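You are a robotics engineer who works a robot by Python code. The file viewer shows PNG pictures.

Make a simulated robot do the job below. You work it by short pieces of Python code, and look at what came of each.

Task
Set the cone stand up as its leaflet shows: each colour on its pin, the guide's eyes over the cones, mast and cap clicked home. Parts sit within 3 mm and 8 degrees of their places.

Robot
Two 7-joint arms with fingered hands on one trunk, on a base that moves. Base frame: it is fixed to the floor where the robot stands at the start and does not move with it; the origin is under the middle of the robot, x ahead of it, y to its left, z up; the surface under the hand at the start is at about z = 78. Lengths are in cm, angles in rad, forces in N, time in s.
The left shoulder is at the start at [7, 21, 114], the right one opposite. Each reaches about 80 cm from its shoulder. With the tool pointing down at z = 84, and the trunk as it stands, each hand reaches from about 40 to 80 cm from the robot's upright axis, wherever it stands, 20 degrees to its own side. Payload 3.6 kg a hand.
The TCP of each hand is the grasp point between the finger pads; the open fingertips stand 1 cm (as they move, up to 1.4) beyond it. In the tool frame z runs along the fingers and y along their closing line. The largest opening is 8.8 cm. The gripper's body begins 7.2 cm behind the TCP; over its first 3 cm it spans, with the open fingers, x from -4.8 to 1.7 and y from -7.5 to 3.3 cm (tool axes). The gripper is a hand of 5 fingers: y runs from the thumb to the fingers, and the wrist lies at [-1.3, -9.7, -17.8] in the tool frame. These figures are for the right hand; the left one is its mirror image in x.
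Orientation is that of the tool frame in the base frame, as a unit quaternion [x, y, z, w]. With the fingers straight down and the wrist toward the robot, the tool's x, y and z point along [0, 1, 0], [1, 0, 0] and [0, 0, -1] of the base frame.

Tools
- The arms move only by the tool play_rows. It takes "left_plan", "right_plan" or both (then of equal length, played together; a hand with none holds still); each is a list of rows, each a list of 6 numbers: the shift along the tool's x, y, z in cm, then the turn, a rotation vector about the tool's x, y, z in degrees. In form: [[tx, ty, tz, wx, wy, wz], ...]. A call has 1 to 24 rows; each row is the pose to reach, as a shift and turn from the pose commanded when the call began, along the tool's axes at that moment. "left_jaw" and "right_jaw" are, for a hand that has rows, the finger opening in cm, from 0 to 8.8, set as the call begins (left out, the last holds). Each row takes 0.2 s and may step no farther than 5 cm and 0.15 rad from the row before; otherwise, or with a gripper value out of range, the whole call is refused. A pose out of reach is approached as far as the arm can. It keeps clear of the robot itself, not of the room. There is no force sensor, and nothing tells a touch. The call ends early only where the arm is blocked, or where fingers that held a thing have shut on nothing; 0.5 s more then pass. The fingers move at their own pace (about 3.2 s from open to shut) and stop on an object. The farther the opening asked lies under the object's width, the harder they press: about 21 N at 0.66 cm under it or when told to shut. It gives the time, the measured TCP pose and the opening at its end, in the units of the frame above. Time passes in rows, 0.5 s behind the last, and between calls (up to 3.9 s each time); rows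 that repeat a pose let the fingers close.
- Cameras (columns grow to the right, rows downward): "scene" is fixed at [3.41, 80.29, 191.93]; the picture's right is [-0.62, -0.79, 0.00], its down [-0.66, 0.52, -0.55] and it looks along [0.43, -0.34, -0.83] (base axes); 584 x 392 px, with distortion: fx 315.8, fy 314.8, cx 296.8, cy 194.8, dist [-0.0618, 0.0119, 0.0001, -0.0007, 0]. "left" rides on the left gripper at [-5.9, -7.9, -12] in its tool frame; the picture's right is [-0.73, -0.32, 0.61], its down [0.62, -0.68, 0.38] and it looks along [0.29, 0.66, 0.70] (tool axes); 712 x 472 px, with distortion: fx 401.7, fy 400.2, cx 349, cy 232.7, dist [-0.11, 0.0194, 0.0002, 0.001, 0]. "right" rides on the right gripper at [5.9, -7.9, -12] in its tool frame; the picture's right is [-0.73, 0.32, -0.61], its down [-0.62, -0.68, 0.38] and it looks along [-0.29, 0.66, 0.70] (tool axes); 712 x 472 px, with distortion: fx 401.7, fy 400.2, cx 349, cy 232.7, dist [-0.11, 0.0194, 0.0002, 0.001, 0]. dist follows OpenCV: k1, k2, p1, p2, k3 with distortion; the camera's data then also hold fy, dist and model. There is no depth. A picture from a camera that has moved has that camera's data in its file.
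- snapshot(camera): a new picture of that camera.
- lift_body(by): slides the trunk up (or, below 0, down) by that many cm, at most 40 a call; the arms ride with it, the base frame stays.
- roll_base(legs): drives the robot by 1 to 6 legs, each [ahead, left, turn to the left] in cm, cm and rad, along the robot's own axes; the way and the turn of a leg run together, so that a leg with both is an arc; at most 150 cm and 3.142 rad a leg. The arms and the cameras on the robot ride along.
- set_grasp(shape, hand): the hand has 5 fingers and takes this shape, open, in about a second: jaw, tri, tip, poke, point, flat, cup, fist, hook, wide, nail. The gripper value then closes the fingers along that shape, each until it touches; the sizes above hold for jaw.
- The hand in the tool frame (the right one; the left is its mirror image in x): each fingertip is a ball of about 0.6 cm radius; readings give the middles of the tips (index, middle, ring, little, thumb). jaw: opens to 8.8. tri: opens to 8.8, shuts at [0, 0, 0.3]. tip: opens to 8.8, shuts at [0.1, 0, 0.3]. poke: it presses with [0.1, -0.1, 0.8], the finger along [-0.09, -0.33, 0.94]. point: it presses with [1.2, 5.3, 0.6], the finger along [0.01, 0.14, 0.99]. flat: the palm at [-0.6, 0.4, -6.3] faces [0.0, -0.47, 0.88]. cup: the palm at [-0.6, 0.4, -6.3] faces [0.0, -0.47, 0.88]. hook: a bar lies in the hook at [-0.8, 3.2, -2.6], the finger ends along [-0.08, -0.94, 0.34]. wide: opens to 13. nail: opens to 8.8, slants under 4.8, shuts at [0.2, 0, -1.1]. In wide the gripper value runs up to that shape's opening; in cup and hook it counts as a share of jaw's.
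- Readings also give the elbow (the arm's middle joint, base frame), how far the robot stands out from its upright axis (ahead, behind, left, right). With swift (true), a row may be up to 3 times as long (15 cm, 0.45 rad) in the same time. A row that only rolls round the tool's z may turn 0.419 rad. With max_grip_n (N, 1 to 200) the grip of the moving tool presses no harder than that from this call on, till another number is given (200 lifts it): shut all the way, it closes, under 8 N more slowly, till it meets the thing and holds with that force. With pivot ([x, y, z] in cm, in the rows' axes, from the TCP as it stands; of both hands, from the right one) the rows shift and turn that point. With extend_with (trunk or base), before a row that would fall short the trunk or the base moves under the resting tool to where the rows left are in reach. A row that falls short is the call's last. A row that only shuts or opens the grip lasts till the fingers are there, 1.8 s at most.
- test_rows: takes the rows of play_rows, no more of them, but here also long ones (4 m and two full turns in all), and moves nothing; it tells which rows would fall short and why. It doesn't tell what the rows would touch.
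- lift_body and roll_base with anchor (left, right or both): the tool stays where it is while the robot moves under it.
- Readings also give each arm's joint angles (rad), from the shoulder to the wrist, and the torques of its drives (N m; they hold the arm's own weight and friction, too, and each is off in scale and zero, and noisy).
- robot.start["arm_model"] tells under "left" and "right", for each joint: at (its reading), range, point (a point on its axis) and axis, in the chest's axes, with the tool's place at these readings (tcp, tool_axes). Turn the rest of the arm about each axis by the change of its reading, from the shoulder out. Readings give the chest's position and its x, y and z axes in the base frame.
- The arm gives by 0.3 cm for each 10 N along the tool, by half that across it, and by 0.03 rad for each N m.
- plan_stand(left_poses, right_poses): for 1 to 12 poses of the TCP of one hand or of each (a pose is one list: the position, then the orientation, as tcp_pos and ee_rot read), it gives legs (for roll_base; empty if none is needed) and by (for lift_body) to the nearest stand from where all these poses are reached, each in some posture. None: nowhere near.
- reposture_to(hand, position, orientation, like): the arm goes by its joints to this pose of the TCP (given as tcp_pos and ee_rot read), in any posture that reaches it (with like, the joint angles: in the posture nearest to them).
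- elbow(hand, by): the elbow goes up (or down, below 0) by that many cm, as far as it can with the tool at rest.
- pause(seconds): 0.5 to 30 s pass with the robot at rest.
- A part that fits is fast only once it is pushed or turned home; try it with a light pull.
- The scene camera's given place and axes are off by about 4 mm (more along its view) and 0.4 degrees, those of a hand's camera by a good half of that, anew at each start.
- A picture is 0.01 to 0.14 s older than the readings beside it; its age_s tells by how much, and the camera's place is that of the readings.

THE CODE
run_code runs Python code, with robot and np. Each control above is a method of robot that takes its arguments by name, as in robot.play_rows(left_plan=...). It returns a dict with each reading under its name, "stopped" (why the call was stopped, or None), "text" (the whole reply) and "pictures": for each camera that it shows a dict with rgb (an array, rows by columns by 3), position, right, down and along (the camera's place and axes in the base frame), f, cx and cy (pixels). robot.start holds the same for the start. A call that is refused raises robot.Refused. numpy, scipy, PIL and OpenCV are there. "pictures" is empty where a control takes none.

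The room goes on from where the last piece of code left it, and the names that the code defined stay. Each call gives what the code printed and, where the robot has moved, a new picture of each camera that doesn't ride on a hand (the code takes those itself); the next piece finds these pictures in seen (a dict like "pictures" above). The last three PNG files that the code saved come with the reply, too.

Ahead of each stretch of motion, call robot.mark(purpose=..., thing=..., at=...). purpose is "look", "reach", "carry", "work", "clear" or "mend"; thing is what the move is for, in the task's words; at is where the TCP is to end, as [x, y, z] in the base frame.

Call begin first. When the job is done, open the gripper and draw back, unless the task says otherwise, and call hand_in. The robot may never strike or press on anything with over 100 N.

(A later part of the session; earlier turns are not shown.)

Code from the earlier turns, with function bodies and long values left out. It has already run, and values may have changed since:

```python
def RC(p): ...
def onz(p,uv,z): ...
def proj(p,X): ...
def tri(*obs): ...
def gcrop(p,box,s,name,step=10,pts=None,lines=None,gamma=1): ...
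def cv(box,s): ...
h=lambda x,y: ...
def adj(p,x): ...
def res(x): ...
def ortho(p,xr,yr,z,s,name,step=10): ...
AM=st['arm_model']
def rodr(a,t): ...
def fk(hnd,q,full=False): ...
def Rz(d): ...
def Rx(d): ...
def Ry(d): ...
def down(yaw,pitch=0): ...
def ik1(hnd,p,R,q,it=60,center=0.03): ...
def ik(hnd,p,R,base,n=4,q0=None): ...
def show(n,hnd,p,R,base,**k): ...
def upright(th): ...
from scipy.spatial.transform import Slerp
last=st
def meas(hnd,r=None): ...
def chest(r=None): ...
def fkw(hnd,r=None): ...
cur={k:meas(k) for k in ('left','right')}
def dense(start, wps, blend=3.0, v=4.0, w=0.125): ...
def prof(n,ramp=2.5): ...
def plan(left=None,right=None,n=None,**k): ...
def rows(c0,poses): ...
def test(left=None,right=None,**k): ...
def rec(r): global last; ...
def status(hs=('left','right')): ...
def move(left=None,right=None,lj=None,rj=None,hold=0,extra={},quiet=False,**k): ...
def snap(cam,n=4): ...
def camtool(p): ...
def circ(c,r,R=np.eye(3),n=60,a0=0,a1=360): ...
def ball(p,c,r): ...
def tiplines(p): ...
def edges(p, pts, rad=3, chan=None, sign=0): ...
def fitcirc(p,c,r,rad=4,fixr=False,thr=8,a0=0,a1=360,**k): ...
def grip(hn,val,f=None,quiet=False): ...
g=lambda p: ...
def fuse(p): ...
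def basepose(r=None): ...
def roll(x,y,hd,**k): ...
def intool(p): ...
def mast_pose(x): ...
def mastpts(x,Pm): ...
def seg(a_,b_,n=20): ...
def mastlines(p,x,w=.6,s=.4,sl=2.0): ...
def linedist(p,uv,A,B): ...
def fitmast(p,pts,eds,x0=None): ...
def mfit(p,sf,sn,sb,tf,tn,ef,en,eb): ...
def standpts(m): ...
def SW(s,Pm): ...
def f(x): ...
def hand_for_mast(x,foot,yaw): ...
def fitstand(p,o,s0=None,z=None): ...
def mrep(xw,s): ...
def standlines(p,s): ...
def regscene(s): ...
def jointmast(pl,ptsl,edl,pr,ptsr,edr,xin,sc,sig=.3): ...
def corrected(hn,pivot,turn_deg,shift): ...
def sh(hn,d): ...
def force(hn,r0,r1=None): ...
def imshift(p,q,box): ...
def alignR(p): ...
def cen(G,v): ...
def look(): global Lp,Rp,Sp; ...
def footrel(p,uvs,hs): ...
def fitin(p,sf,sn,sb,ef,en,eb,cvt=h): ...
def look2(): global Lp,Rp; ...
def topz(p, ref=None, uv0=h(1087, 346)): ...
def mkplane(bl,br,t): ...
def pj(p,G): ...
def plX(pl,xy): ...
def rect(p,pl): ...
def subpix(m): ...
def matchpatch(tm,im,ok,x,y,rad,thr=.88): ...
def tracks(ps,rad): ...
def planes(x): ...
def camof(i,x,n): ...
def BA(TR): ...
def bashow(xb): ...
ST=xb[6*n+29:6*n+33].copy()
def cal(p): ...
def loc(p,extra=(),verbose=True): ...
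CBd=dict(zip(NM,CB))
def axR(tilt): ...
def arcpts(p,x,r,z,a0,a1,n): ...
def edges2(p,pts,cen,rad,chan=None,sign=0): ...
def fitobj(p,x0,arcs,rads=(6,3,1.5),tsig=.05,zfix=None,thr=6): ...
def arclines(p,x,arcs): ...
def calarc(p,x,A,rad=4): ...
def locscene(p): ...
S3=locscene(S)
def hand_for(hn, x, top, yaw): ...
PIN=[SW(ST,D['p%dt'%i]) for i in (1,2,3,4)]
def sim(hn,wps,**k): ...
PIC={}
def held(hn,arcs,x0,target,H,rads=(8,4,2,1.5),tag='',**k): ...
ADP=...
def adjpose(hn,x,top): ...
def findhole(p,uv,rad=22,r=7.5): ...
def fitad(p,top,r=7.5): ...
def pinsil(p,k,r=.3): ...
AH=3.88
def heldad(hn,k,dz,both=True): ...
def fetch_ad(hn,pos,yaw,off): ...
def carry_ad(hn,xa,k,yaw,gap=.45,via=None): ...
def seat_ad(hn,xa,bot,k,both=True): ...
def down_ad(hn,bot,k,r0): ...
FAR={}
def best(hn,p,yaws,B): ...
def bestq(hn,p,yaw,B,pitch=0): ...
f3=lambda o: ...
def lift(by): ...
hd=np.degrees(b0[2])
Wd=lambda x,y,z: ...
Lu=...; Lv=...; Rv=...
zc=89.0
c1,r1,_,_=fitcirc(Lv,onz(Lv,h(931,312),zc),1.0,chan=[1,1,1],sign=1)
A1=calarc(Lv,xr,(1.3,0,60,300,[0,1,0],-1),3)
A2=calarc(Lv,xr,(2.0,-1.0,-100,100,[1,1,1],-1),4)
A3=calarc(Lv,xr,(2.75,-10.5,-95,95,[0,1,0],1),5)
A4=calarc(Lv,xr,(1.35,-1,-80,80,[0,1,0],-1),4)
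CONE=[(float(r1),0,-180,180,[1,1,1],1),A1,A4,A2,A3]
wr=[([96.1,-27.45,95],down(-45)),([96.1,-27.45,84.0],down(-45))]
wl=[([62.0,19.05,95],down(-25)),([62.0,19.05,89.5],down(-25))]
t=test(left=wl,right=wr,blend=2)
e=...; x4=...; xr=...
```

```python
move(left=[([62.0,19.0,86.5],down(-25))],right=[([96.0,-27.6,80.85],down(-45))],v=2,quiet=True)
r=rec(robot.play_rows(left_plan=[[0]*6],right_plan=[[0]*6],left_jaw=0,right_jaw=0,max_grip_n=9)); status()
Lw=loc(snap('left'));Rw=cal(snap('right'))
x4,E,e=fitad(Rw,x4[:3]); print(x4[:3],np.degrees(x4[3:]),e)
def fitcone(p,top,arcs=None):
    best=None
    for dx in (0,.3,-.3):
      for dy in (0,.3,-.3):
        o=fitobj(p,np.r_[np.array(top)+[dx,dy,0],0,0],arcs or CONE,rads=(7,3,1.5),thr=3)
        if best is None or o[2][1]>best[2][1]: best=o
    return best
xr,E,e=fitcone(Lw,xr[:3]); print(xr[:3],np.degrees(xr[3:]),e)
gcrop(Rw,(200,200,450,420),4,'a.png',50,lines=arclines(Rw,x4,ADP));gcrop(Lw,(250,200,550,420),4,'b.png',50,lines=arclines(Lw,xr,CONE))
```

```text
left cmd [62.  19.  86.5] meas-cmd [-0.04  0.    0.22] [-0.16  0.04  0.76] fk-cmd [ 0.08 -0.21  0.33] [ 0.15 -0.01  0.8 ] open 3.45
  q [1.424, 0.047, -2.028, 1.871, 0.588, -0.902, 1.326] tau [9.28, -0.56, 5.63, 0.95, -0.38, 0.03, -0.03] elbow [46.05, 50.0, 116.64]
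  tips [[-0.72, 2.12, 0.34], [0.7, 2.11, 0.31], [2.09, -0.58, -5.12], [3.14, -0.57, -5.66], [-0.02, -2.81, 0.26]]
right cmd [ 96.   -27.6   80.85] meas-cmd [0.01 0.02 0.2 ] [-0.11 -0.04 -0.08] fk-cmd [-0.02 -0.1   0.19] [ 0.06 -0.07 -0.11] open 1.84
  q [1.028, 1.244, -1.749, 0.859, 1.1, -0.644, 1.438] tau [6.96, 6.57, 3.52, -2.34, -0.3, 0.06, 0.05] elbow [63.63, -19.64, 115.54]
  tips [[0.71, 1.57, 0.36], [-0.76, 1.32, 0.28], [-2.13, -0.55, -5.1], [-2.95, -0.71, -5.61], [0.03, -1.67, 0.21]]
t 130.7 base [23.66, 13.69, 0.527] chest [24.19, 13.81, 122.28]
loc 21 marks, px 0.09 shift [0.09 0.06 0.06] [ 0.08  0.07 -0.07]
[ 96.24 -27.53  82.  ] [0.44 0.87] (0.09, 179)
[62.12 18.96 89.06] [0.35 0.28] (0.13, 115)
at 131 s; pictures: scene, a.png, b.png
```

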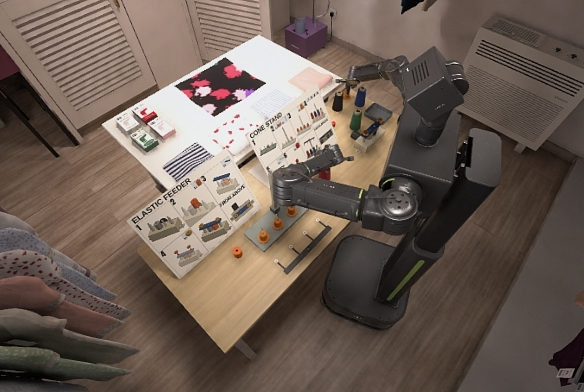

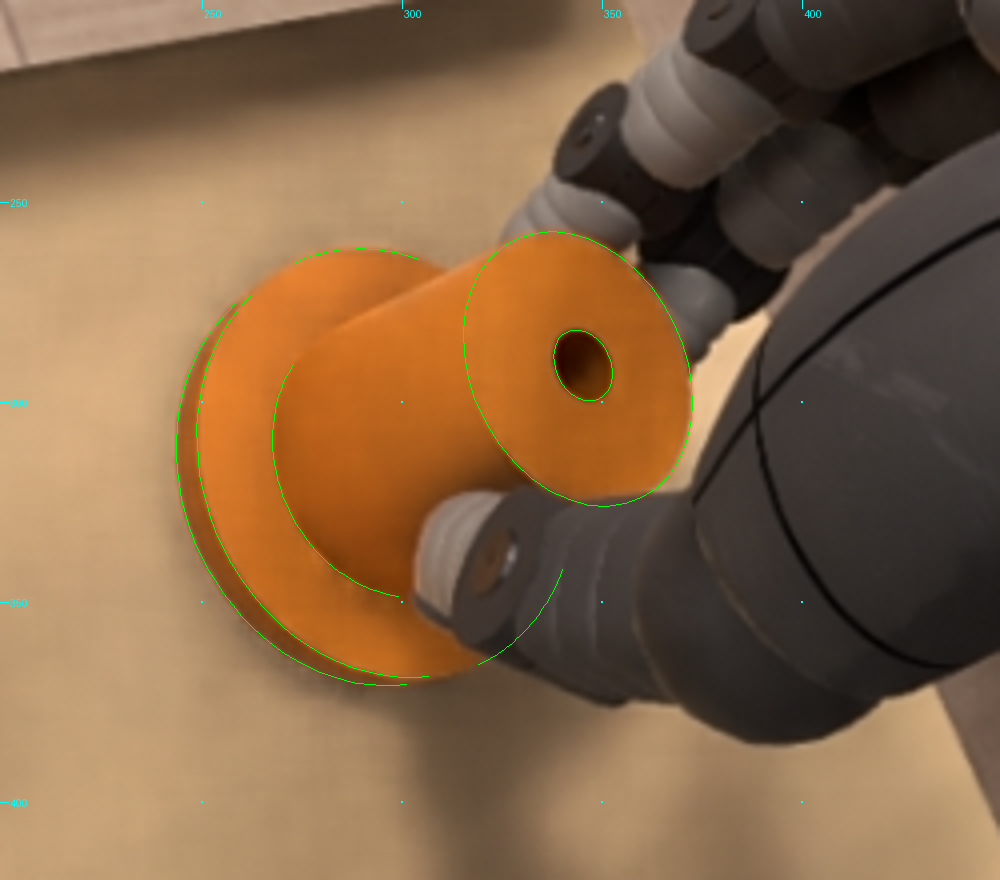

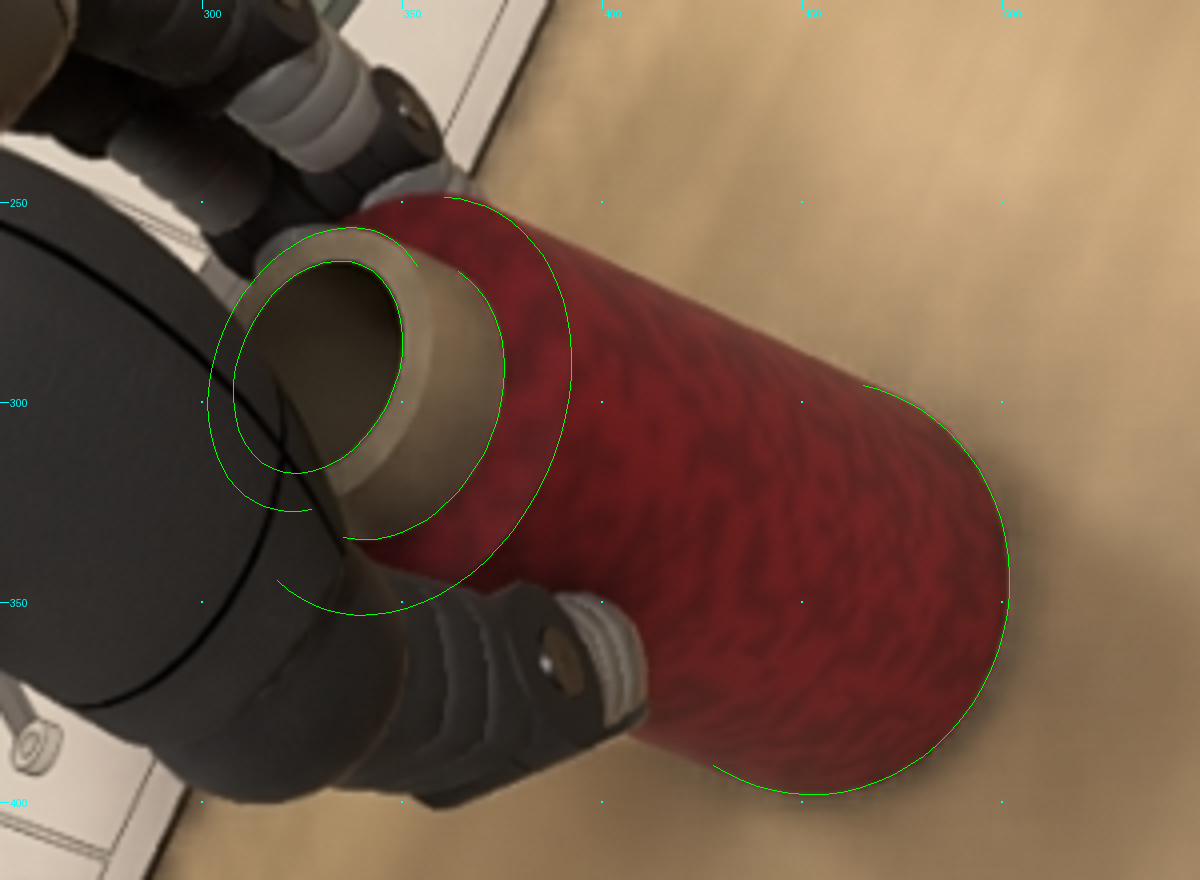

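```python
CH=11.0
hl=hand_for('left',xr,PIN[0]+[0,0,CH+1.5],15); pL,RL=cur['left']
wl=[(pL+[0,0,8],RL),([51,33,100],down(-10)),([49.5,50,100],down(10)),hl]
BIAS=np.array([-.04,-.05,0])
hb=hand_for('right',x4,PIN[3]+BIAS+[0,0,AH+.55],45); pR,RR=cur['right']
wr=[(pR+[0,0,15],RR),([78,-13,97],down(-12)),([65,8,96],down(20)),(hb[0]+[0,0,3],hb[1]),hb]
t=test(left=wl,right=wr,blend=2.5)
if 'every row is in reach' in t['text']:
    robot.mark(purpose='carry',thing='adapter',at=[float(v) for v in hb[0]-[0,0,8.9]])
    move(left=wl,right=wr,blend=2.5,v=4.5)
    x4,bot=heldad('right',3,.55)
    xr,E,e=fitcone(PIC['left'],PIN[0]+[0,0,CH+1.5]); print(xr[:3]-PIN[0],np.degrees(xr[3:]),e)
    gcrop(PIC['right'],(0,0,712,472),2,'a.png',50,lines=arclines(PIC['right'],x4,ADP)+pinsil(PIC['right'],3));gcrop(PIC['left'],(0,0,712,472),2,'b.png',50,lines=arclines(PIC['left'],xr,CONE))
```

```text
26 rows: left hand would fall short: row 12, 13, 14, 15, 16, 17, 18, 19 (row 12: joint 4 at its end (1 is at the shoulder); short by 1.7 cm and 0.017 rad; another posture of the arm reaches the last pose; with extend_with the robot looks for a place from which the rows are in reach)
right hand would fall short: row 13, 14, 15, 16, 17, 18, 19, 20, 21, 22, 23, 24 (row 13: joint 4 at its end (1 is at the shoulder); short by 1.7 cm and 0.035 rad; the last pose is in reach with the trunk moved by 15.0 cm; with extend_with the robot looks for a place from which the rows are in reach)
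left fingertips at the last pose, as now bent (base frame): [[55.9, 57.1, 97.9], [55.5, 58.5, 98.0], [52.5, 59.1, 103.4], [52.2, 60.0, 103.9], [51.0, 56.5, 97.9]]
right fingertips at the last pose, as now bent (base frame): [[58.5, 35.0, 91.4], [59.2, 33.8, 91.4], [58.8, 31.4, 96.8], [59.4, 30.6, 97.3], [56.6, 32.2, 91.5]]
at 131 s; pictures: scene
```

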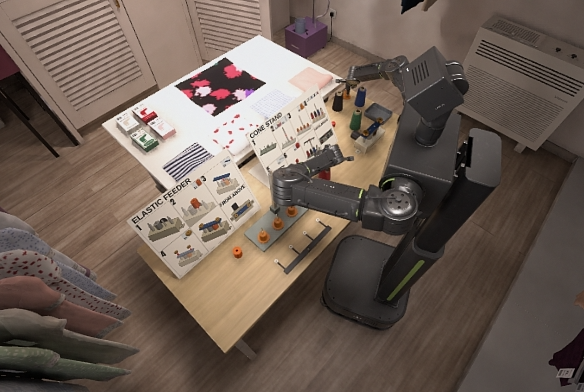

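```python
def simB(hn,poses,B,q0):
    Pp,Rr,c_=dense(poses[0],poses[1:],blend=2.5); s=np.linspace(0,c_[-1],int(c_[-1])+2); Rb=Rz(B[2]);o=np.array([B[0],B[1],B[3]]); q=np.array(q0,float); rg=np.array(AM[hn]['range']); worst=0;mg=(9,0)
    for i,(p,R) in enumerate(zip(np.array([np.interp(s,c_,Pp[:,i]) for i in range(3)]).T,Slerp(c_,Rr)(s).as_matrix())):
        q,e,pts=ik1(hn,Rb.T@(p-o),Rb.T@R,q,it=50 if i==0 else 16,center=.02); worst=max(worst,e); m=np.minimum(q-rg[:,0],rg[:,1]-q); mg=min(mg,(round(float(m.min()),2),int(m.argmin())+1))
    return '%.1f/%s'%(worst,mg)
A_=lambda p,y:(np.array(p,float),down(y))
qr=last['right_joint angles'];ql=last['left_joint angles']
for B in [(15,12,30,122),(14,12,25,122),(13,14,25,122),(15,15,20,122)]:
    print(B,'black',simB('right',[A_([92,-16.7,86.5],0),A_([92,-16.7,101],0),A_([69,5,101],35),A_([54,36,101],60),A_([55.3,49.4,99],70),A_([55.3,49.4,88],70)],B,qr),
      'blue',simB('right',[A_([87.4,-28.3,86.5],-10),A_([87.4,-28.3,101],-10),A_([69,5,101],35),A_([56.6,41.5,99],65),A_([56.6,41.5,88],65)],B,qr),
      'white',simB('right',[A_([54.7,-30.5,86.5],0),A_([54.7,-30.5,101],0),A_([67,-5,101],30),A_([57.9,33.6,99],55),A_([57.9,33.6,82],55)],B,qr),
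      'cap',simB('right',[A_([84.4,-6.6,79],0),A_([84.4,-6.6,95],0),A_([69,5,103],35),A_([61.5,46.3,109],60)],B,qr),
      'red',simB('left',[A_([54,19,97],-25),A_([51,33,99],-25),A_([50,50,99],-10),A_([54,57,98],0),A_([54,57,88],0)],B,ql),
      'guideL',simB('left',[A_([54,57,98],0),A_([44,52,90],-90),A_([40.1,46.2,85],-171),A_([40.1,46.2,78.5],-171),A_([40.1,46.2,95],-171),A_([48,52,108],-80),A_([61.5,46.3,110],9)],B,ql),
      'guideR',simB('right',[A_([57.9,33.6,99],55),A_([46,42,95],130),A_([40.1,46.2,85],189),A_([40.1,46.2,78.5],189),A_([40.1,46.2,95],189),A_([50,44,108],100),A_([61.5,46.3,110],9)],B,qr))
```

```text
(15, 12, 30, 122) black 0.0/(0.17, 4) blue 0.0/(0.2, 6) white 34.0/(0.01, 2) cap 0.0/(0.17, 6) red 0.0/(0.34, 4) guideL 0.5/(0.01, 6) guideR 8.2/(0.01, 2)
(14, 12, 25, 122) black 0.0/(0.24, 6) blue 0.0/(0.27, 6) white 38.6/(0.01, 2) cap 0.0/(0.24, 6) red 0.0/(0.31, 4) guideL 0.4/(0.01, 6) guideR 17.0/(0.01, 2)
(13, 14, 25, 122) black 0.0/(0.25, 6) blue 0.0/(0.29, 6) white 35.6/(0.01, 2) cap 0.0/(0.26, 6) red 0.0/(0.33, 4) guideL 0.2/(0.01, 6) guideR 13.3/(0.01, 2)
(15, 15, 20, 122) black 0.0/(0.26, 6) blue 0.0/(0.3, 6) white 39.8/(0.01, 2) cap 0.0/(0.27, 6) red 0.0/(0.18, 4) guideL 0.1/(0.01, 6) guideR 16.2/(0.01, 2)
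at 131 s; pictures: none, as the robot has not moved
```

```python
for B in [(14,14,20,122),(14,16,15,122),(15,14,12,122),(14,18,10,122)]:
    print(B,'black',simB('right',[A_([92,-16.7,86.5],-5),A_([92,-16.7,101],-5),A_([69,5,101],35),A_([54,36,101],60),A_([55.3,49.4,99],70),A_([55.3,49.4,88],70)],B,qr),
      'blue',simB('right',[A_([87.4,-28.3,86.5],-15),A_([87.4,-28.3,101],-15),A_([69,5,101],35),A_([56.6,41.5,99],65),A_([56.6,41.5,88],65)],B,qr),
      'white',[simB('right',[A_([56.6,41.5,99],65),A_([60,0,99],10),A_([54.7,-30.5,95],y),A_([54.7,-30.5,86.5],y),A_([54.7,-30.5,90],y),A_([53,-10,92],0),A_([57,15,99],30),A_([57.9,33.6,99],50),A_([57.9,33.6,82],50)],B,qr) for y in (-20,-45)],
      'red',simB('left',[A_([54,19,97],-25),A_([51,33,99],-25),A_([50,50,99],-10),A_([54,57,98],0),A_([54,57,88],0)],B,ql),
      'guideL',simB('left',[A_([54,57,98],0),A_([44,52,88],-90),A_([40.1,46.2,83],-171),A_([40.1,46.2,78.5],-171)],B,ql))
```

```text
(14, 14, 20, 122) black 0.0/(0.28, 6) blue 0.0/(0.32, 6) white ['12.1/(0.01, 4)', '12.1/(0.01, 4)'] red 0.0/(0.22, 4) guideL 0.0/(0.03, 6)
(14, 16, 15, 122) black 0.7/(0.16, 4) blue 0.0/(0.36, 6) white ['7.8/(0.01, 4)', '7.8/(0.01, 4)'] red 0.0/(0.14, 4) guideL 0.0/(0.05, 6)
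(15, 14, 12, 122) black 0.0/(0.11, 2) blue 0.0/(0.37, 6) white ['8.4/(0.01, 4)', '8.4/(0.01, 4)'] red 0.0/(0.07, 4) guideL 0.0/(0.03, 6)
(14, 18, 10, 122) black 3.3/(0.03, 4) blue 2.2/(0.02, 4) white ['3.4/(0.01, 4)', '3.4/(0.01, 4)'] red 0.0/(0.06, 4) guideL 0.0/(0.06, 6)
at 131 s; pictures: none, as the robot has not moved
```

```python
for B in [(14,14,20,122),(14,15,17,122)]:
    print(B,[simB('right',[A_([56.6,41.5,99],65),A_([67,2,99],25),A_([63,-20,98],y+15),A_([54.7,-30.5,95],y),A_([54.7,-30.5,86.5],y),A_([54.7,-30.5,100],y),A_([67,-10,101],10),A_([66,15,100],35),A_([57.9,33.6,99],50),A_([57.9,33.6,88],50)],B,qr) for y in (-20,-35,-50)])
    print(simB('right',[A_([87,-20,96],-50),A_([69,5,96],20),A_([57.9,33.6,94],45),A_([57.9,33.6,82.5],45)],B,qr))
```

```text
(14, 14, 20, 122) ['0.0/(0.15, 6)', '0.0/(0.14, 6)', '0.0/(0.11, 6)']
0.0/(0.2, 6)
(14, 15, 17, 122) ['0.0/(0.18, 6)', '0.0/(0.17, 6)', '0.0/(0.14, 6)']
0.0/(0.22, 6)
at 131 s; pictures: none, as the robot has not moved
```

```python
wl=[(pL+[0,0,8],RL),([57,26,99],down(-25))]; wr=[(pR+[0,0,15],RR),([80,-12,97],down(-10))]
t=test(left=wl,right=wr,blend=2.5)
if 'every row is in reach' in t['text']:
    robot.mark(purpose='carry',thing='adapter',at=[float(v) for v in hb[0]-[0,0,8.9]])
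    move(left=wl,right=wr,blend=2.5,v=4.5)
    keep=dict(cur); offs={hn:meas(hn)[0]-cur[hn][0] for hn in cur}
    roll(14.5,14,20,anchor='both')
    for hn in cur: cur[hn]=keep[hn]
    status(); print(last['text'][:300])
    Lx=loc(snap('left'));Rx2=cal(snap('right'));gcrop(Lx,(0,0,712,472),2,'a.png',50);gcrop(Rx2,(0,0,712,472),2,'b.png',50)
```

```text
12 rows: every row is in reach
left fingertips at the last pose, as now bent (base frame): [[58.6, 24.5, 98.8], [59.2, 25.8, 98.9], [57.3, 28.2, 104.3], [57.7, 29.1, 104.8], [54.4, 27.2, 98.9]]
right fingertips at the last pose, as now bent (base frame): [[81.6, -11.6, 96.9], [81.1, -12.9, 97.0], [79.0, -13.9, 102.4], [78.7, -14.8, 102.9], [78.2, -11.7, 97.1]]
left cmd [57. 26. 99.] meas-cmd [-0.06  0.14  0.12] [-0.06  0.1   0.76] fk-cmd [ 0.11 -0.01  0.25] [0.14 0.06 0.85] open 3.42
  q [1.751, 0.368, -1.916, 2.29, 0.866, -0.948, 1.258] tau [9.92, 0.45, 5.57, 0.1, -0.35, 0.15, -0.02] elbow [40.14, 57.73, 126.45]
  tips [[-0.72, 2.12, 0.34], [0.7, 2.11, 0.31], [2.15, -0.44, -5.54], [3.15, -0.39, -5.87], [-0.02, -2.81, 0.26]]
right cmd [ 80. -12.  97.] meas-cmd [-0.1   0.15 -0.02] [ 0.07 -0.09 -0.14] fk-cmd [ 0.03 -0.08  0.14] [ 0.29 -0.12 -0.14] open 1.76
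  q [1.382, 1.915, -1.682, 2.206, 0.805, -1.019, 1.278] tau [1.17, 1.42, 5.76, -0.05, -0.37, 0.2, 0.04] elbow [49.15, -30.41, 123.11]
  tips [[0.71, 1.57, 0.36], [-0.76, 1.32, 0.28], [-2.16, -0.54, -5.37], [-3.17, -0.6, -5.72], [0.0, -1.72, 0.31]]
t 133.5 base [23.66, 13.69, 0.527] chest [24.17, 14.01, 122.03]
left cmd [49.57 20.6  99.  ] meas-cmd [7.12 5.59 0.19] [-0.1  -0.05 10.65] fk-cmd [7.04 5.31 0.12] [ 0.01 -0.19 10.53] open 3.39
  q [1.768, 0.452, -1.946, 2.089, 0.96, -0.86, 1.148] tau [10.83, 0.29, 6.02, -0.09, -0.4, 0.13, -0.01] elbow [36.59, 56.99, 126.47]
  tips [[-0.72, 2.12, 0.34], [0.73, 2.11, 0.42], [2.15, -0.44, -5.54], [3.15, -0.39, -5.87], [-0.02, -2.81, 0.26]]
right cmd [ 65.52 -20.86  97.  ] meas-cmd [14.3   9.   -0.07] [ 0.13 -0.19 10.  ] fk-cmd [14.03  8.67 -0.01] [ 0.2  -0.15  9.92] open 1.82
  q [1.382, 1.391, -1.573, 1.749, 0.922, -1.028, 1.107] tau [7.34, 2.01, 6.48, 0.25, -0.47, 0.14, 0.05] elbow [46.01, -28.17, 120.24]
  tips [[0.85, 1.71, 0.26], [-0.76, 1.32, 0.28], [-2.09, -0.33, -5.51], [-3.06, -0.4, -5.87], [-0.06, -1.66, 0.11]]
t 136.2 base [14.58, 14.35, 0.35] chest [14.69, 14.32, 121.88]
left cmd [57. 26. 99.] meas-cmd [-0.31  0.19  0.19] [-0.1  -0.06  0.5 ] fk-cmd [-0.39 -0.09  0.12] [ 0.03 -0.18  0.39] open 3.39
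  q [1.768, 0.452, -1.946, 2.089, 0.96, -0.86, 1.148] tau [10.83, 0.29, 6.02, -0.09, -0.4, 0.13, -0.01] elbow [36.59, 56.99, 126.47]
  tips [[-0.72, 2.12, 0.34], [0.73, 2.11, 0.42], [2.15, -0.44, -5.54], [3.15, -0.39, -5.87], [-0.02, -2.81, 0.26]]
right cmd [ 80. -12.  97.] meas-cmd [-0.18  0.14 -0.07] [ 0.15 -0.18 -0.14] fk-cmd [-0.46 -0.19 -0.01] [ 0.21 -0.13 -0.22] open 1.82
  q [1.382, 1.391, -1.573, 1.749, 0.922, -1.028, 1.107] tau [7.34, 2.01, 6.48, 0.25, -0.47, 0.14, 0.05] elbow [46.01, -28.17, 120.24]
  tips [[0.85, 1.71, 0.26], [-0.76, 1.32, 0.28], [-2.09, -0.33, -5.51], [-3.06, -0.4, -5.87], [-0.06, -1.66, 0.11]]
t 136.2 base [14.58, 14.35, 0.35] chest [14.69, 14.32, 121.88]
clock: 136.2
left_tcp_pos: [56.69, 26.19, 99.19]
left_ee_rot: [0.841, 0.541, 0.0, 0.001]
left_opening: 3.39
left_shape: tri
left_fingertips: [[-0.72, 2.12, 0.34], [0.73, 2.11, 0.42], [2.15, -0.44, -5.54], [3.15, -0.39, -5.87], [-0.02, -2.81, 0.26]]
left_joint angles: [1.768, 0.452, -1.946, 2.089, 0.
loc 47 marks, px 0.07 shift [ 0.02  0.09 -0.05] [0.05 0.02 0.04]
at 136 s; pictures: scene, a.png, b.png
```

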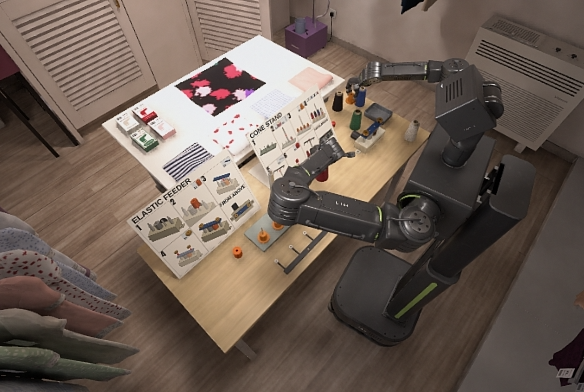

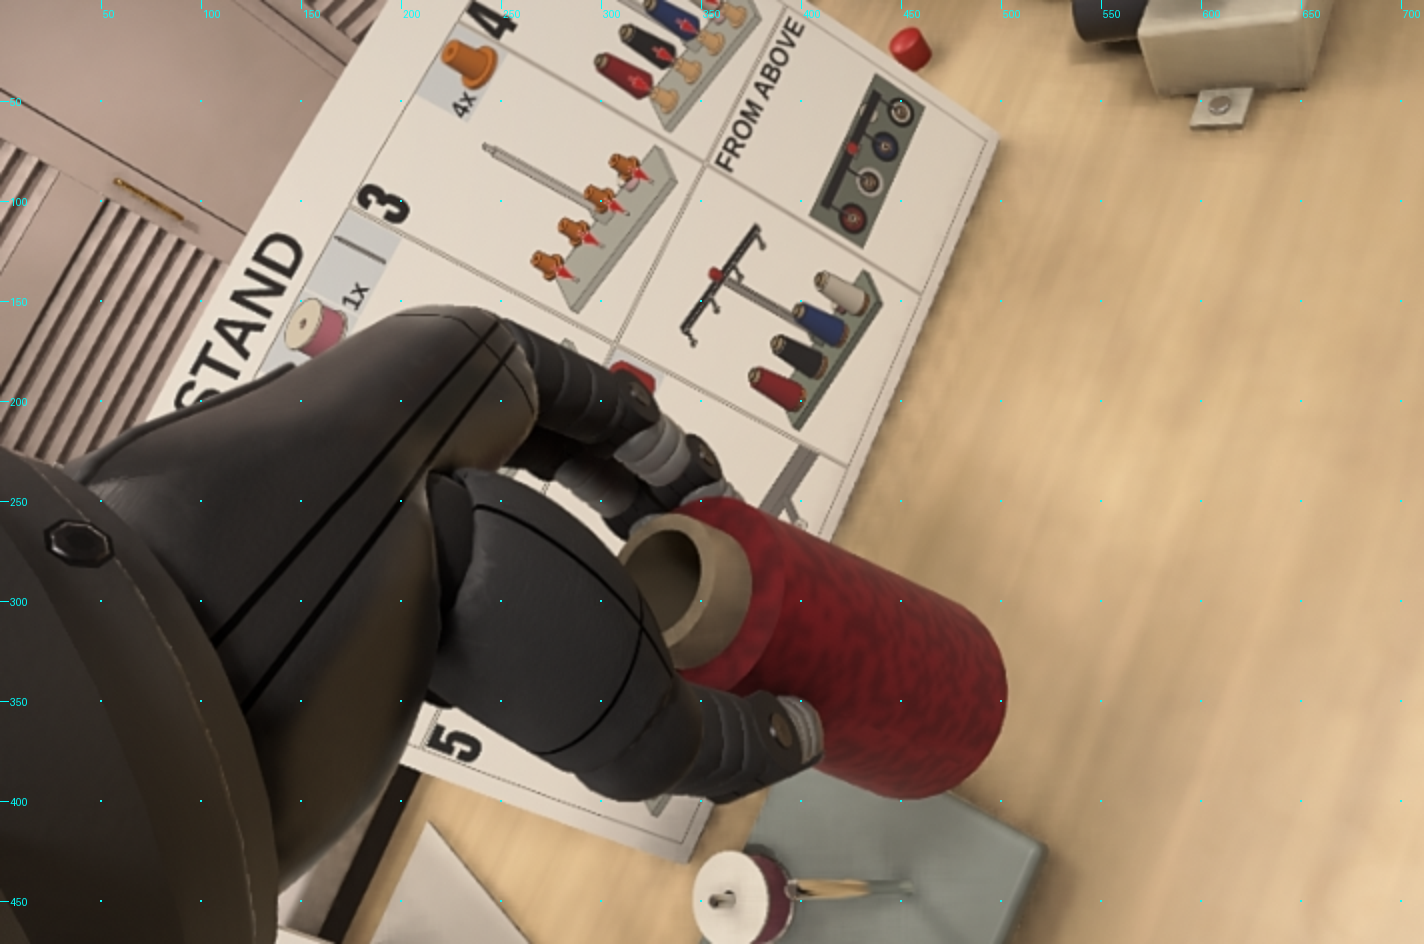

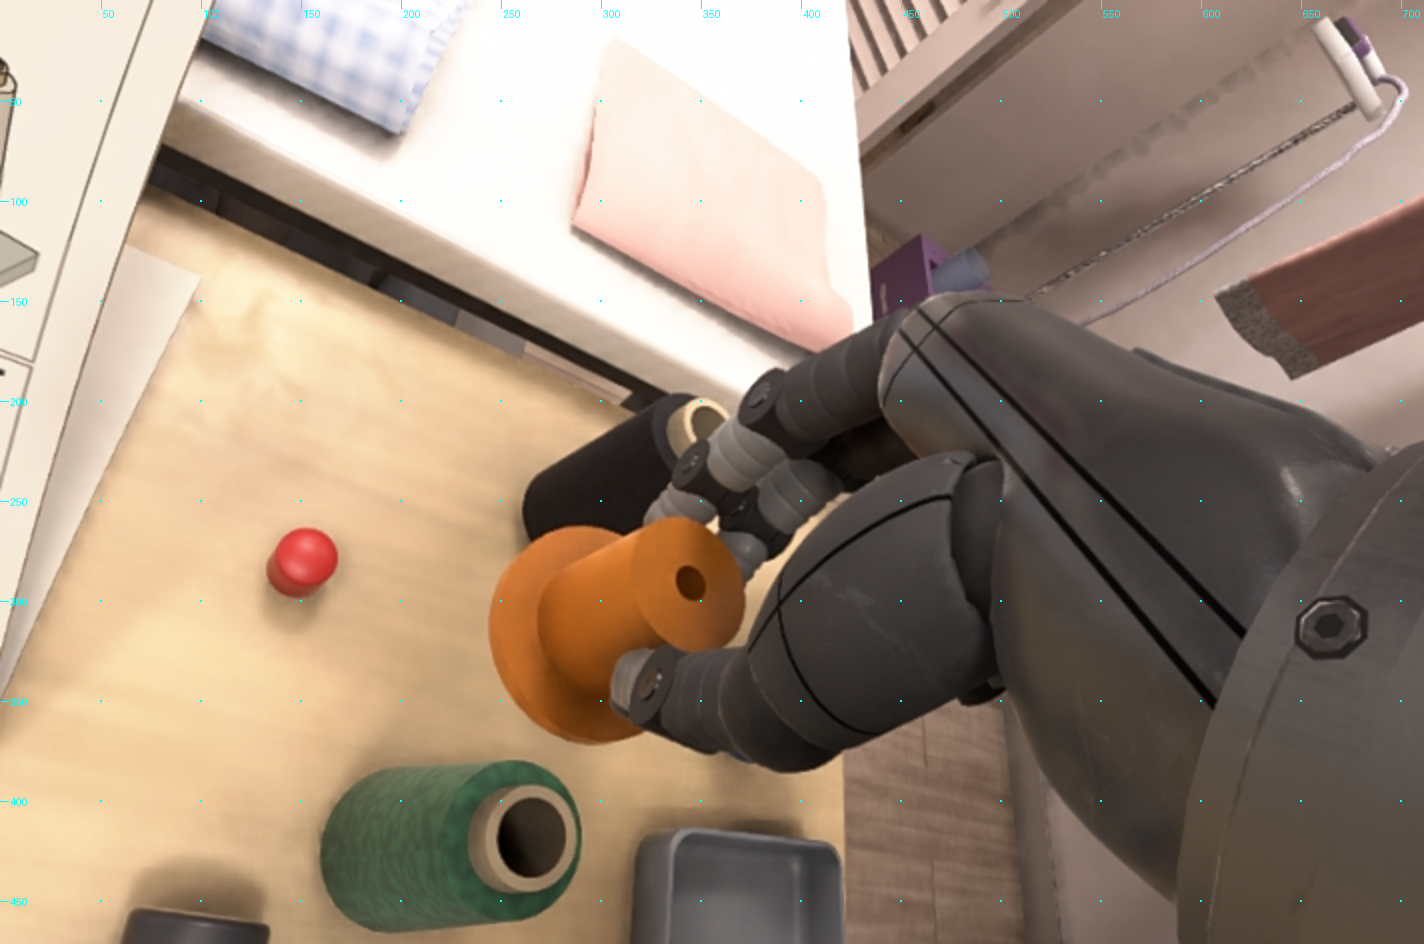

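```python
x4,E,e=fitad(Rx2,cur['right'][0]+[0,.2,1.1]); print(x4[:3],np.degrees(x4[3:]),e)
xr,E,e=fitcone(Lx,cur['left'][0]+[0,.1,2.6]); print(xr[:3],np.degrees(xr[3:]),e)
hl=hand_for('left',xr,PIN[0]+[0,0,CH+1.5],5)
wl=[([50.5,37,99],down(-20)),([50,51,99],down(-5)),hl]
hb=hand_for('right',x4,PIN[3]+BIAS+[0,0,AH+.5],45)
wr=[([66,6,96],down(20)),(hb[0]+[0,0,3],hb[1]),hb]
t=test(left=wl,right=wr,blend=2.5)
if 'every row is in reach' in t['text']:
    move(left=wl,right=wr,blend=2.5,v=4.5)
    x4,bot=heldad('right',3,.5)
    xr,E,e=fitcone(PIC['left'],PIN[0]+[0,0,CH+1.5]); print(xr[:3]-PIN[0],np.degrees(xr[3:]),e)
    gcrop(PIC['right'],(0,0,712,472),2,'a.png',50,lines=arclines(PIC['right'],x4,ADP)+pinsil(PIC['right'],3));gcrop(PIC['left'],(0,0,712,472),2,'b.png',50,lines=arclines(PIC['left'],xr,CONE))
```

```text
[ 80.   -11.71  97.87] [-0.76  1.11] (0.1, 155)
[ 56.88  26.1  101.39] [0.38 0.8 ] (0.13, 118)
16 rows: every row is in reach
left fingertips at the last pose, as now bent (base frame): [[55.9, 57.0, 97.9], [55.8, 58.4, 97.9], [53.1, 59.5, 103.8], [53.0, 60.5, 104.2], [51.0, 57.2, 97.9]]
right fingertips at the last pose, as now bent (base frame): [[58.4, 35.2, 91.3], [59.3, 33.9, 91.3], [59.0, 31.6, 97.1], [59.7, 30.8, 97.4], [56.7, 32.2, 91.4]]
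left cmd [54.28 57.24 98.22] meas-cmd [-0.57  0.03  0.03] [-0.27 -0.18  0.43] fk-cmd [-0.78 -0.19  0.09] [-0.08 -0.14  0.27] open 3.4
  q [1.885, 1.185, -2.145, 2.023, 1.059, -0.74, 0.829] tau [8.23, -2.82, 6.04, 0.02, -0.26, 0.32, -0.02] elbow [17.23, 67.14, 124.76]
  tips [[-0.81, 2.11, 0.32], [0.81, 2.1, 0.33], [2.15, -0.44, -5.54], [3.15, -0.39, -5.87], [-0.02, -2.81, 0.26]]
right cmd [58.06 33.37 91.61] meas-cmd [-0.18  0.27 -0.01] [-0.31 -0.17 -0.04] fk-cmd [-0.33  0.04  0.11] [-0.01 -0.18  0.  ] open 1.91
  q [1.272, 0.435, -1.658, 1.934, 0.616, -1.192, 1.25] tau [12.16, -0.33, 6.5, 1.33, -0.38, 0.17, 0.05] elbow [57.48, -2.94, 113.18]
  tips [[0.85, 1.71, 0.26], [-0.76, 1.32, 0.28], [-2.09, -0.33, -5.51], [-3.06, -0.4, -5.87], [0.13, -1.69, 0.25]]
t 140.6 base [14.6, 14.34, 0.35] chest [14.63, 14.66, 121.93]
 own [-0.12  0.21  0.53] [0.16 0.68] (0.1, 180) | cmd [58.06 33.37 91.61]
[-0.32 -0.17 12.43] [-0.9  -0.19] (0.17, 120)
at 141 s; pictures: scene, a.png, b.png
```

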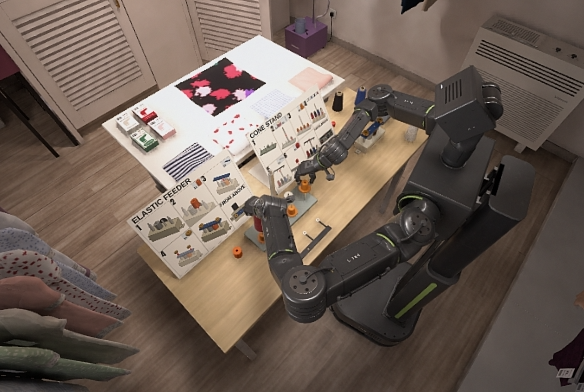

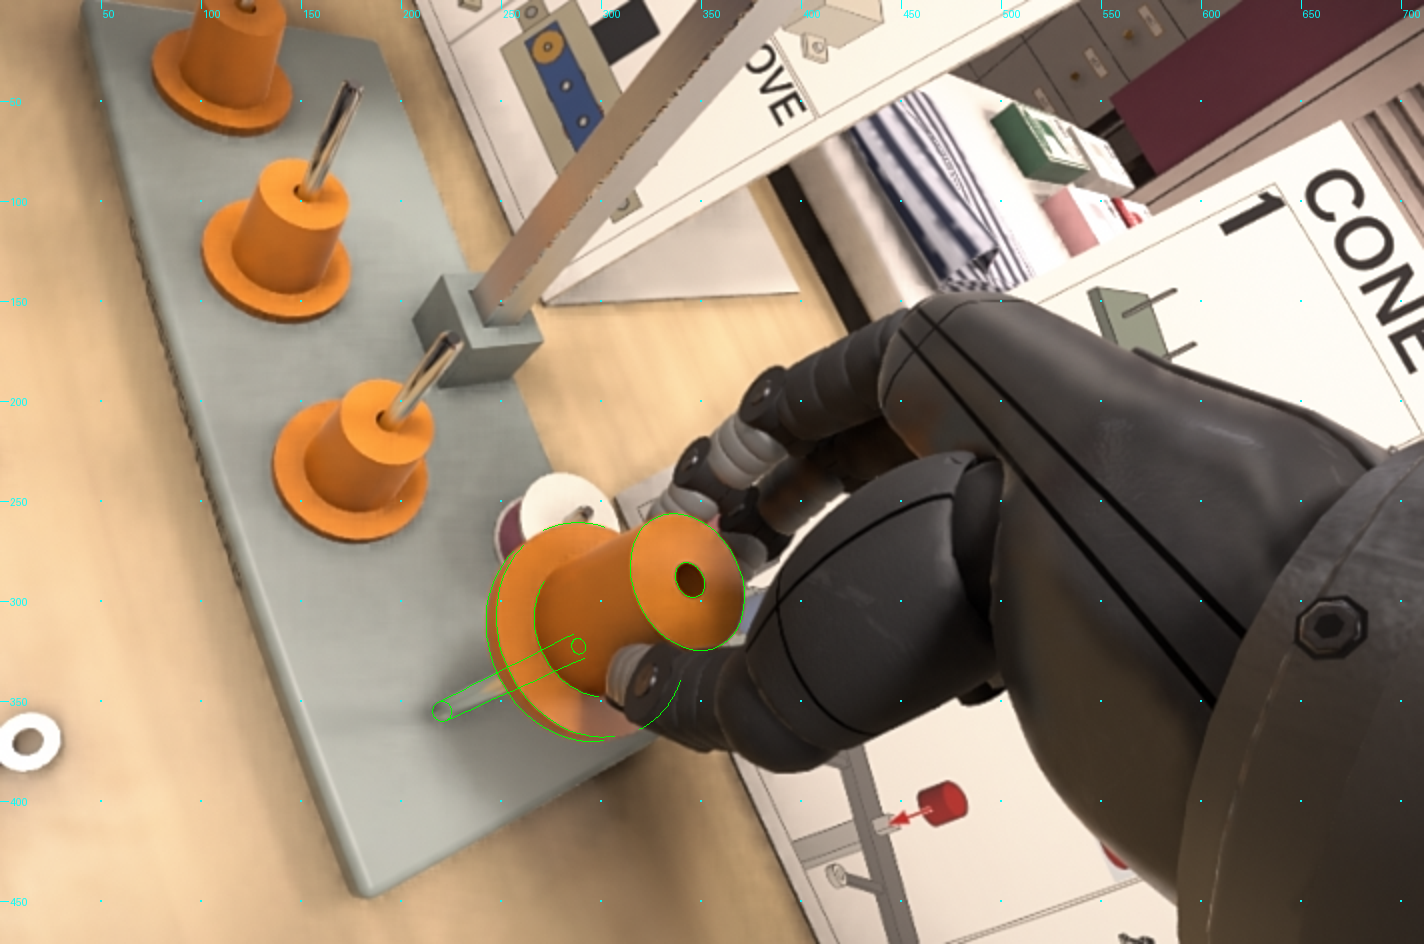

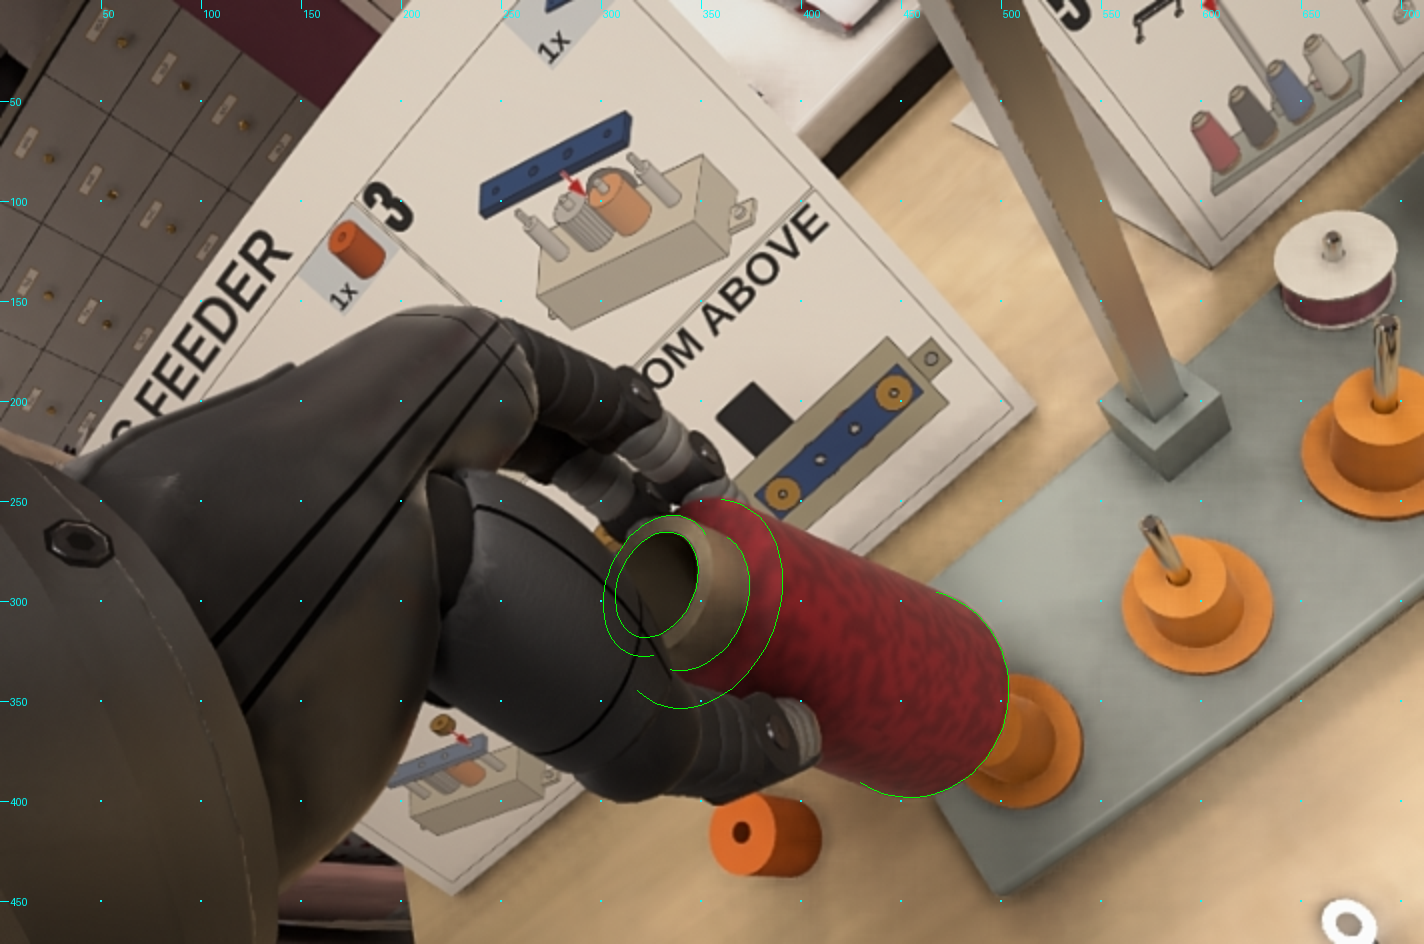

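```python
BIAS=np.array([0,-.02,0])
x4,bot,ok=seat_ad('right',x4,bot,3,both=False)
gcrop(PIC['right'],(200,200,450,420),4,'a.png',50,lines=arclines(PIC['right'],x4,ADP))
```

```text
own [ 0.07 -0.02  0.24] [0.19 0.66] (0.1, 182) | cmd [58.17 33.14 91.3 ]
 own [-0.08 -0.1  -0.27] [0.43 0.84] (0.1, 183) | cmd [58.11 33.14 90.75]
F [ 0.29 -0.25  0.05]
loc 5 marks, px 0.15 shift [-0.02 -0.08  0.02] [ 0.01  0.01 -0.03]
 bottom-target [-0.05 -0.06 -0.03] tilt [0.03 0.24] (0.12, 124)
F [ 1.37 -2.7  -2.78]
at 145 s; pictures: scene, a.png
```

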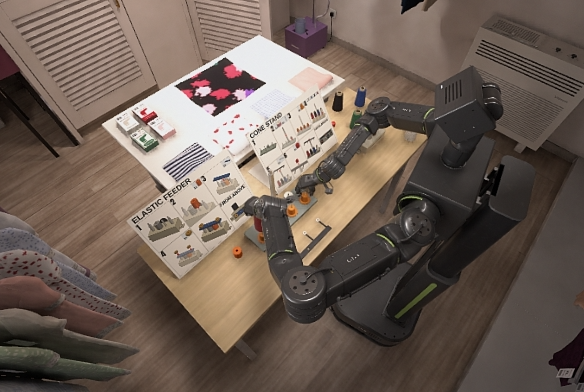

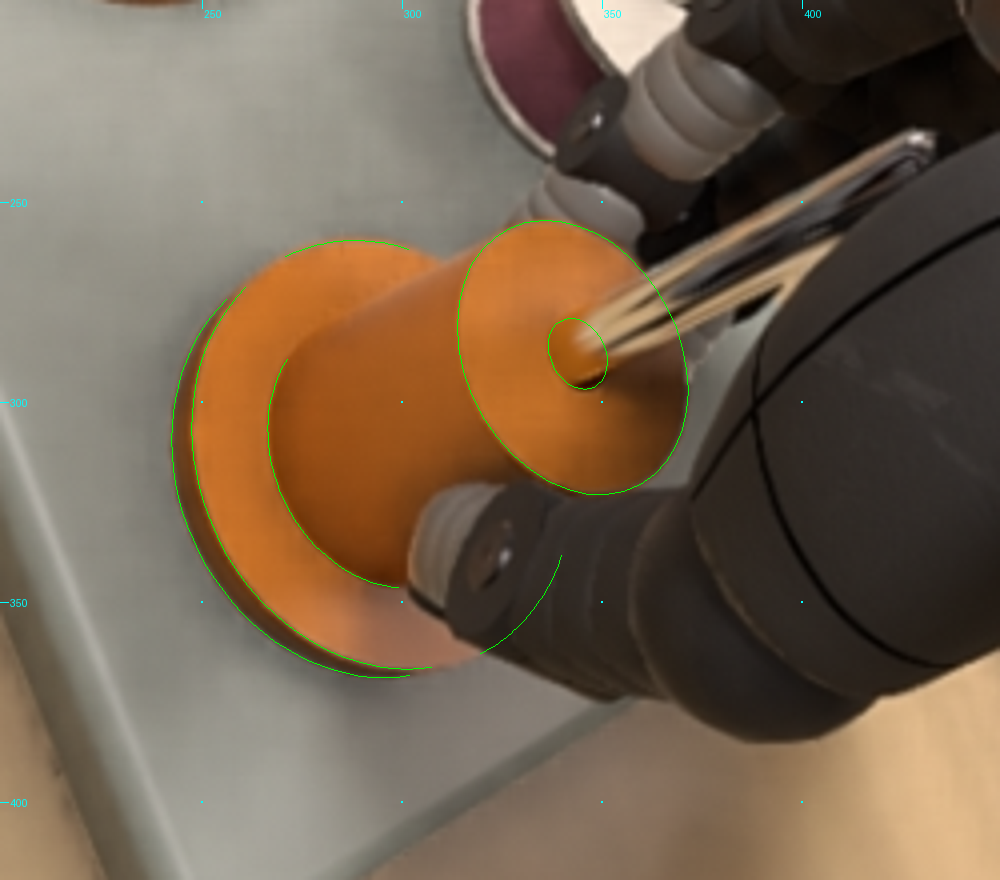

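```python
FAR['black']=np.array([92.05,-16.7,89.05])
ZF=ST[2]+.55
wl=[adjpose('left',xr,PIN[0]+[0,0,CH+.3]),adjpose('left',xr,np.r_[PIN[0][:2],84.2+CH])]
wr=[sh('right',[0,0,11]),([67,8,96],down(20)),(np.r_[FAR['black'][:2]+[-3,0],96],down(-5)),(np.r_[FAR['black'][:2],90],down(-5))]
wr.insert(2,([76,-9,96],down(5)))
t=test(left=wl,right=wr,blend=2.5)
if 'every row is in reach' in t['text']:
    robot.mark(purpose='clear',thing='adapter',at=[58.1,33.1,93.5])
    grip('right',4.4,quiet=True)
    robot.mark(purpose='carry',thing='red cone',at=[54.4,57.3,88.8])
    move(left=wl,right=wr,blend=2.5,v=4.5,rj=6.0)
    Ly=loc(snap('left'));Ry_=cal(snap('right'))
    def conerep(x,k): b_=x[:3]-CH*axR(x[3:])[:,2]; print('bottom-pin',(b_-PIN[k])[:2],'z',round(b_[2],2),'tilt',np.degrees(x[3:])); return b_
    xr,E,e=fitcone(Ly,np.r_[PIN[0][:2],84.2+CH]); conerep(xr,0); print(e)
    xk,E,e=fitcone(Ry_,FAR['black']); print(xk[:3],np.degrees(xk[3:]),e)
    gcrop(Ry_,(0,0,712,472),2,'a.png',50,lines=arclines(Ry_,xk,CONE));gcrop(Ly,(250,200,550,420),4,'b.png',50,lines=arclines(Ly,xr,CONE))
```

```text
22 rows: every row is in reach
left fingertips at the last pose, as now bent (base frame): [[56.3, 57.1, 92.7], [56.1, 58.6, 92.7], [53.4, 59.6, 98.5], [53.3, 60.6, 98.9], [51.3, 57.4, 92.6]]
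right fingertips at the last pose, as now bent (base frame): [[93.5, -16.1, 89.8], [93.0, -17.5, 89.8], [91.1, -18.7, 95.6], [91.0, -19.7, 96.0], [90.1, -16.4, 89.9]]
left cmd [54.59 57.45 92.88] meas-cmd [-0.56  0.23  0.12] [-0.45 -0.26  0.27] fk-cmd [-0.6   0.    0.26] [-0.3  -0.21  0.31] open 3.41
  q [1.738, 1.14, -2.15, 1.951, 0.895, -0.648, 0.929] tau [8.96, -1.11, 6.15, 0.27, -0.24, 0.27, -0.09] elbow [18.51, 67.13, 122.89]
  tips [[-0.74, 2.05, 0.33], [0.77, 2.08, 0.27], [2.15, -0.44, -5.54], [3.15, -0.39, -5.87], [0.06, -2.77, 0.33]]
right cmd [ 92.05 -16.7   90.  ] meas-cmd [-0.34  0.22 -0.07] [-0.08 -0.08  0.06] fk-cmd [-0.26 -0.01  0.09] [ 0.1  -0.16  0.  ] open 5.97
  q [1.26, 0.99, -1.546, 0.831, 1.34, -0.667, 0.428] tau [11.9, 3.48, 4.68, -0.76, -0.19, 0.33, 0.09] elbow [53.84, -19.28, 116.31]
  tips [[0.77, 3.59, 0.43], [-0.68, 3.56, 0.33], [-2.13, -0.59, -4.72], [-3.04, -0.67, -5.18], [0.04, -3.59, 0.27]]
t 151.8 base [14.6, 14.34, 0.35] chest [14.82, 14.47, 122.0]
loc 12 marks, px 0.09 shift [-0.   -0.12  0.05] [-0.04 -0.01 -0.01]
bottom-pin [0.   0.21] z 84.29 tilt [-0.13 -0.41]
(0.13, 119)
[ 91.96 -16.59  89.04] [ 0.03 -0.04] (0.1, 155)
at 152 s; pictures: scene, a.png, b.png
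```

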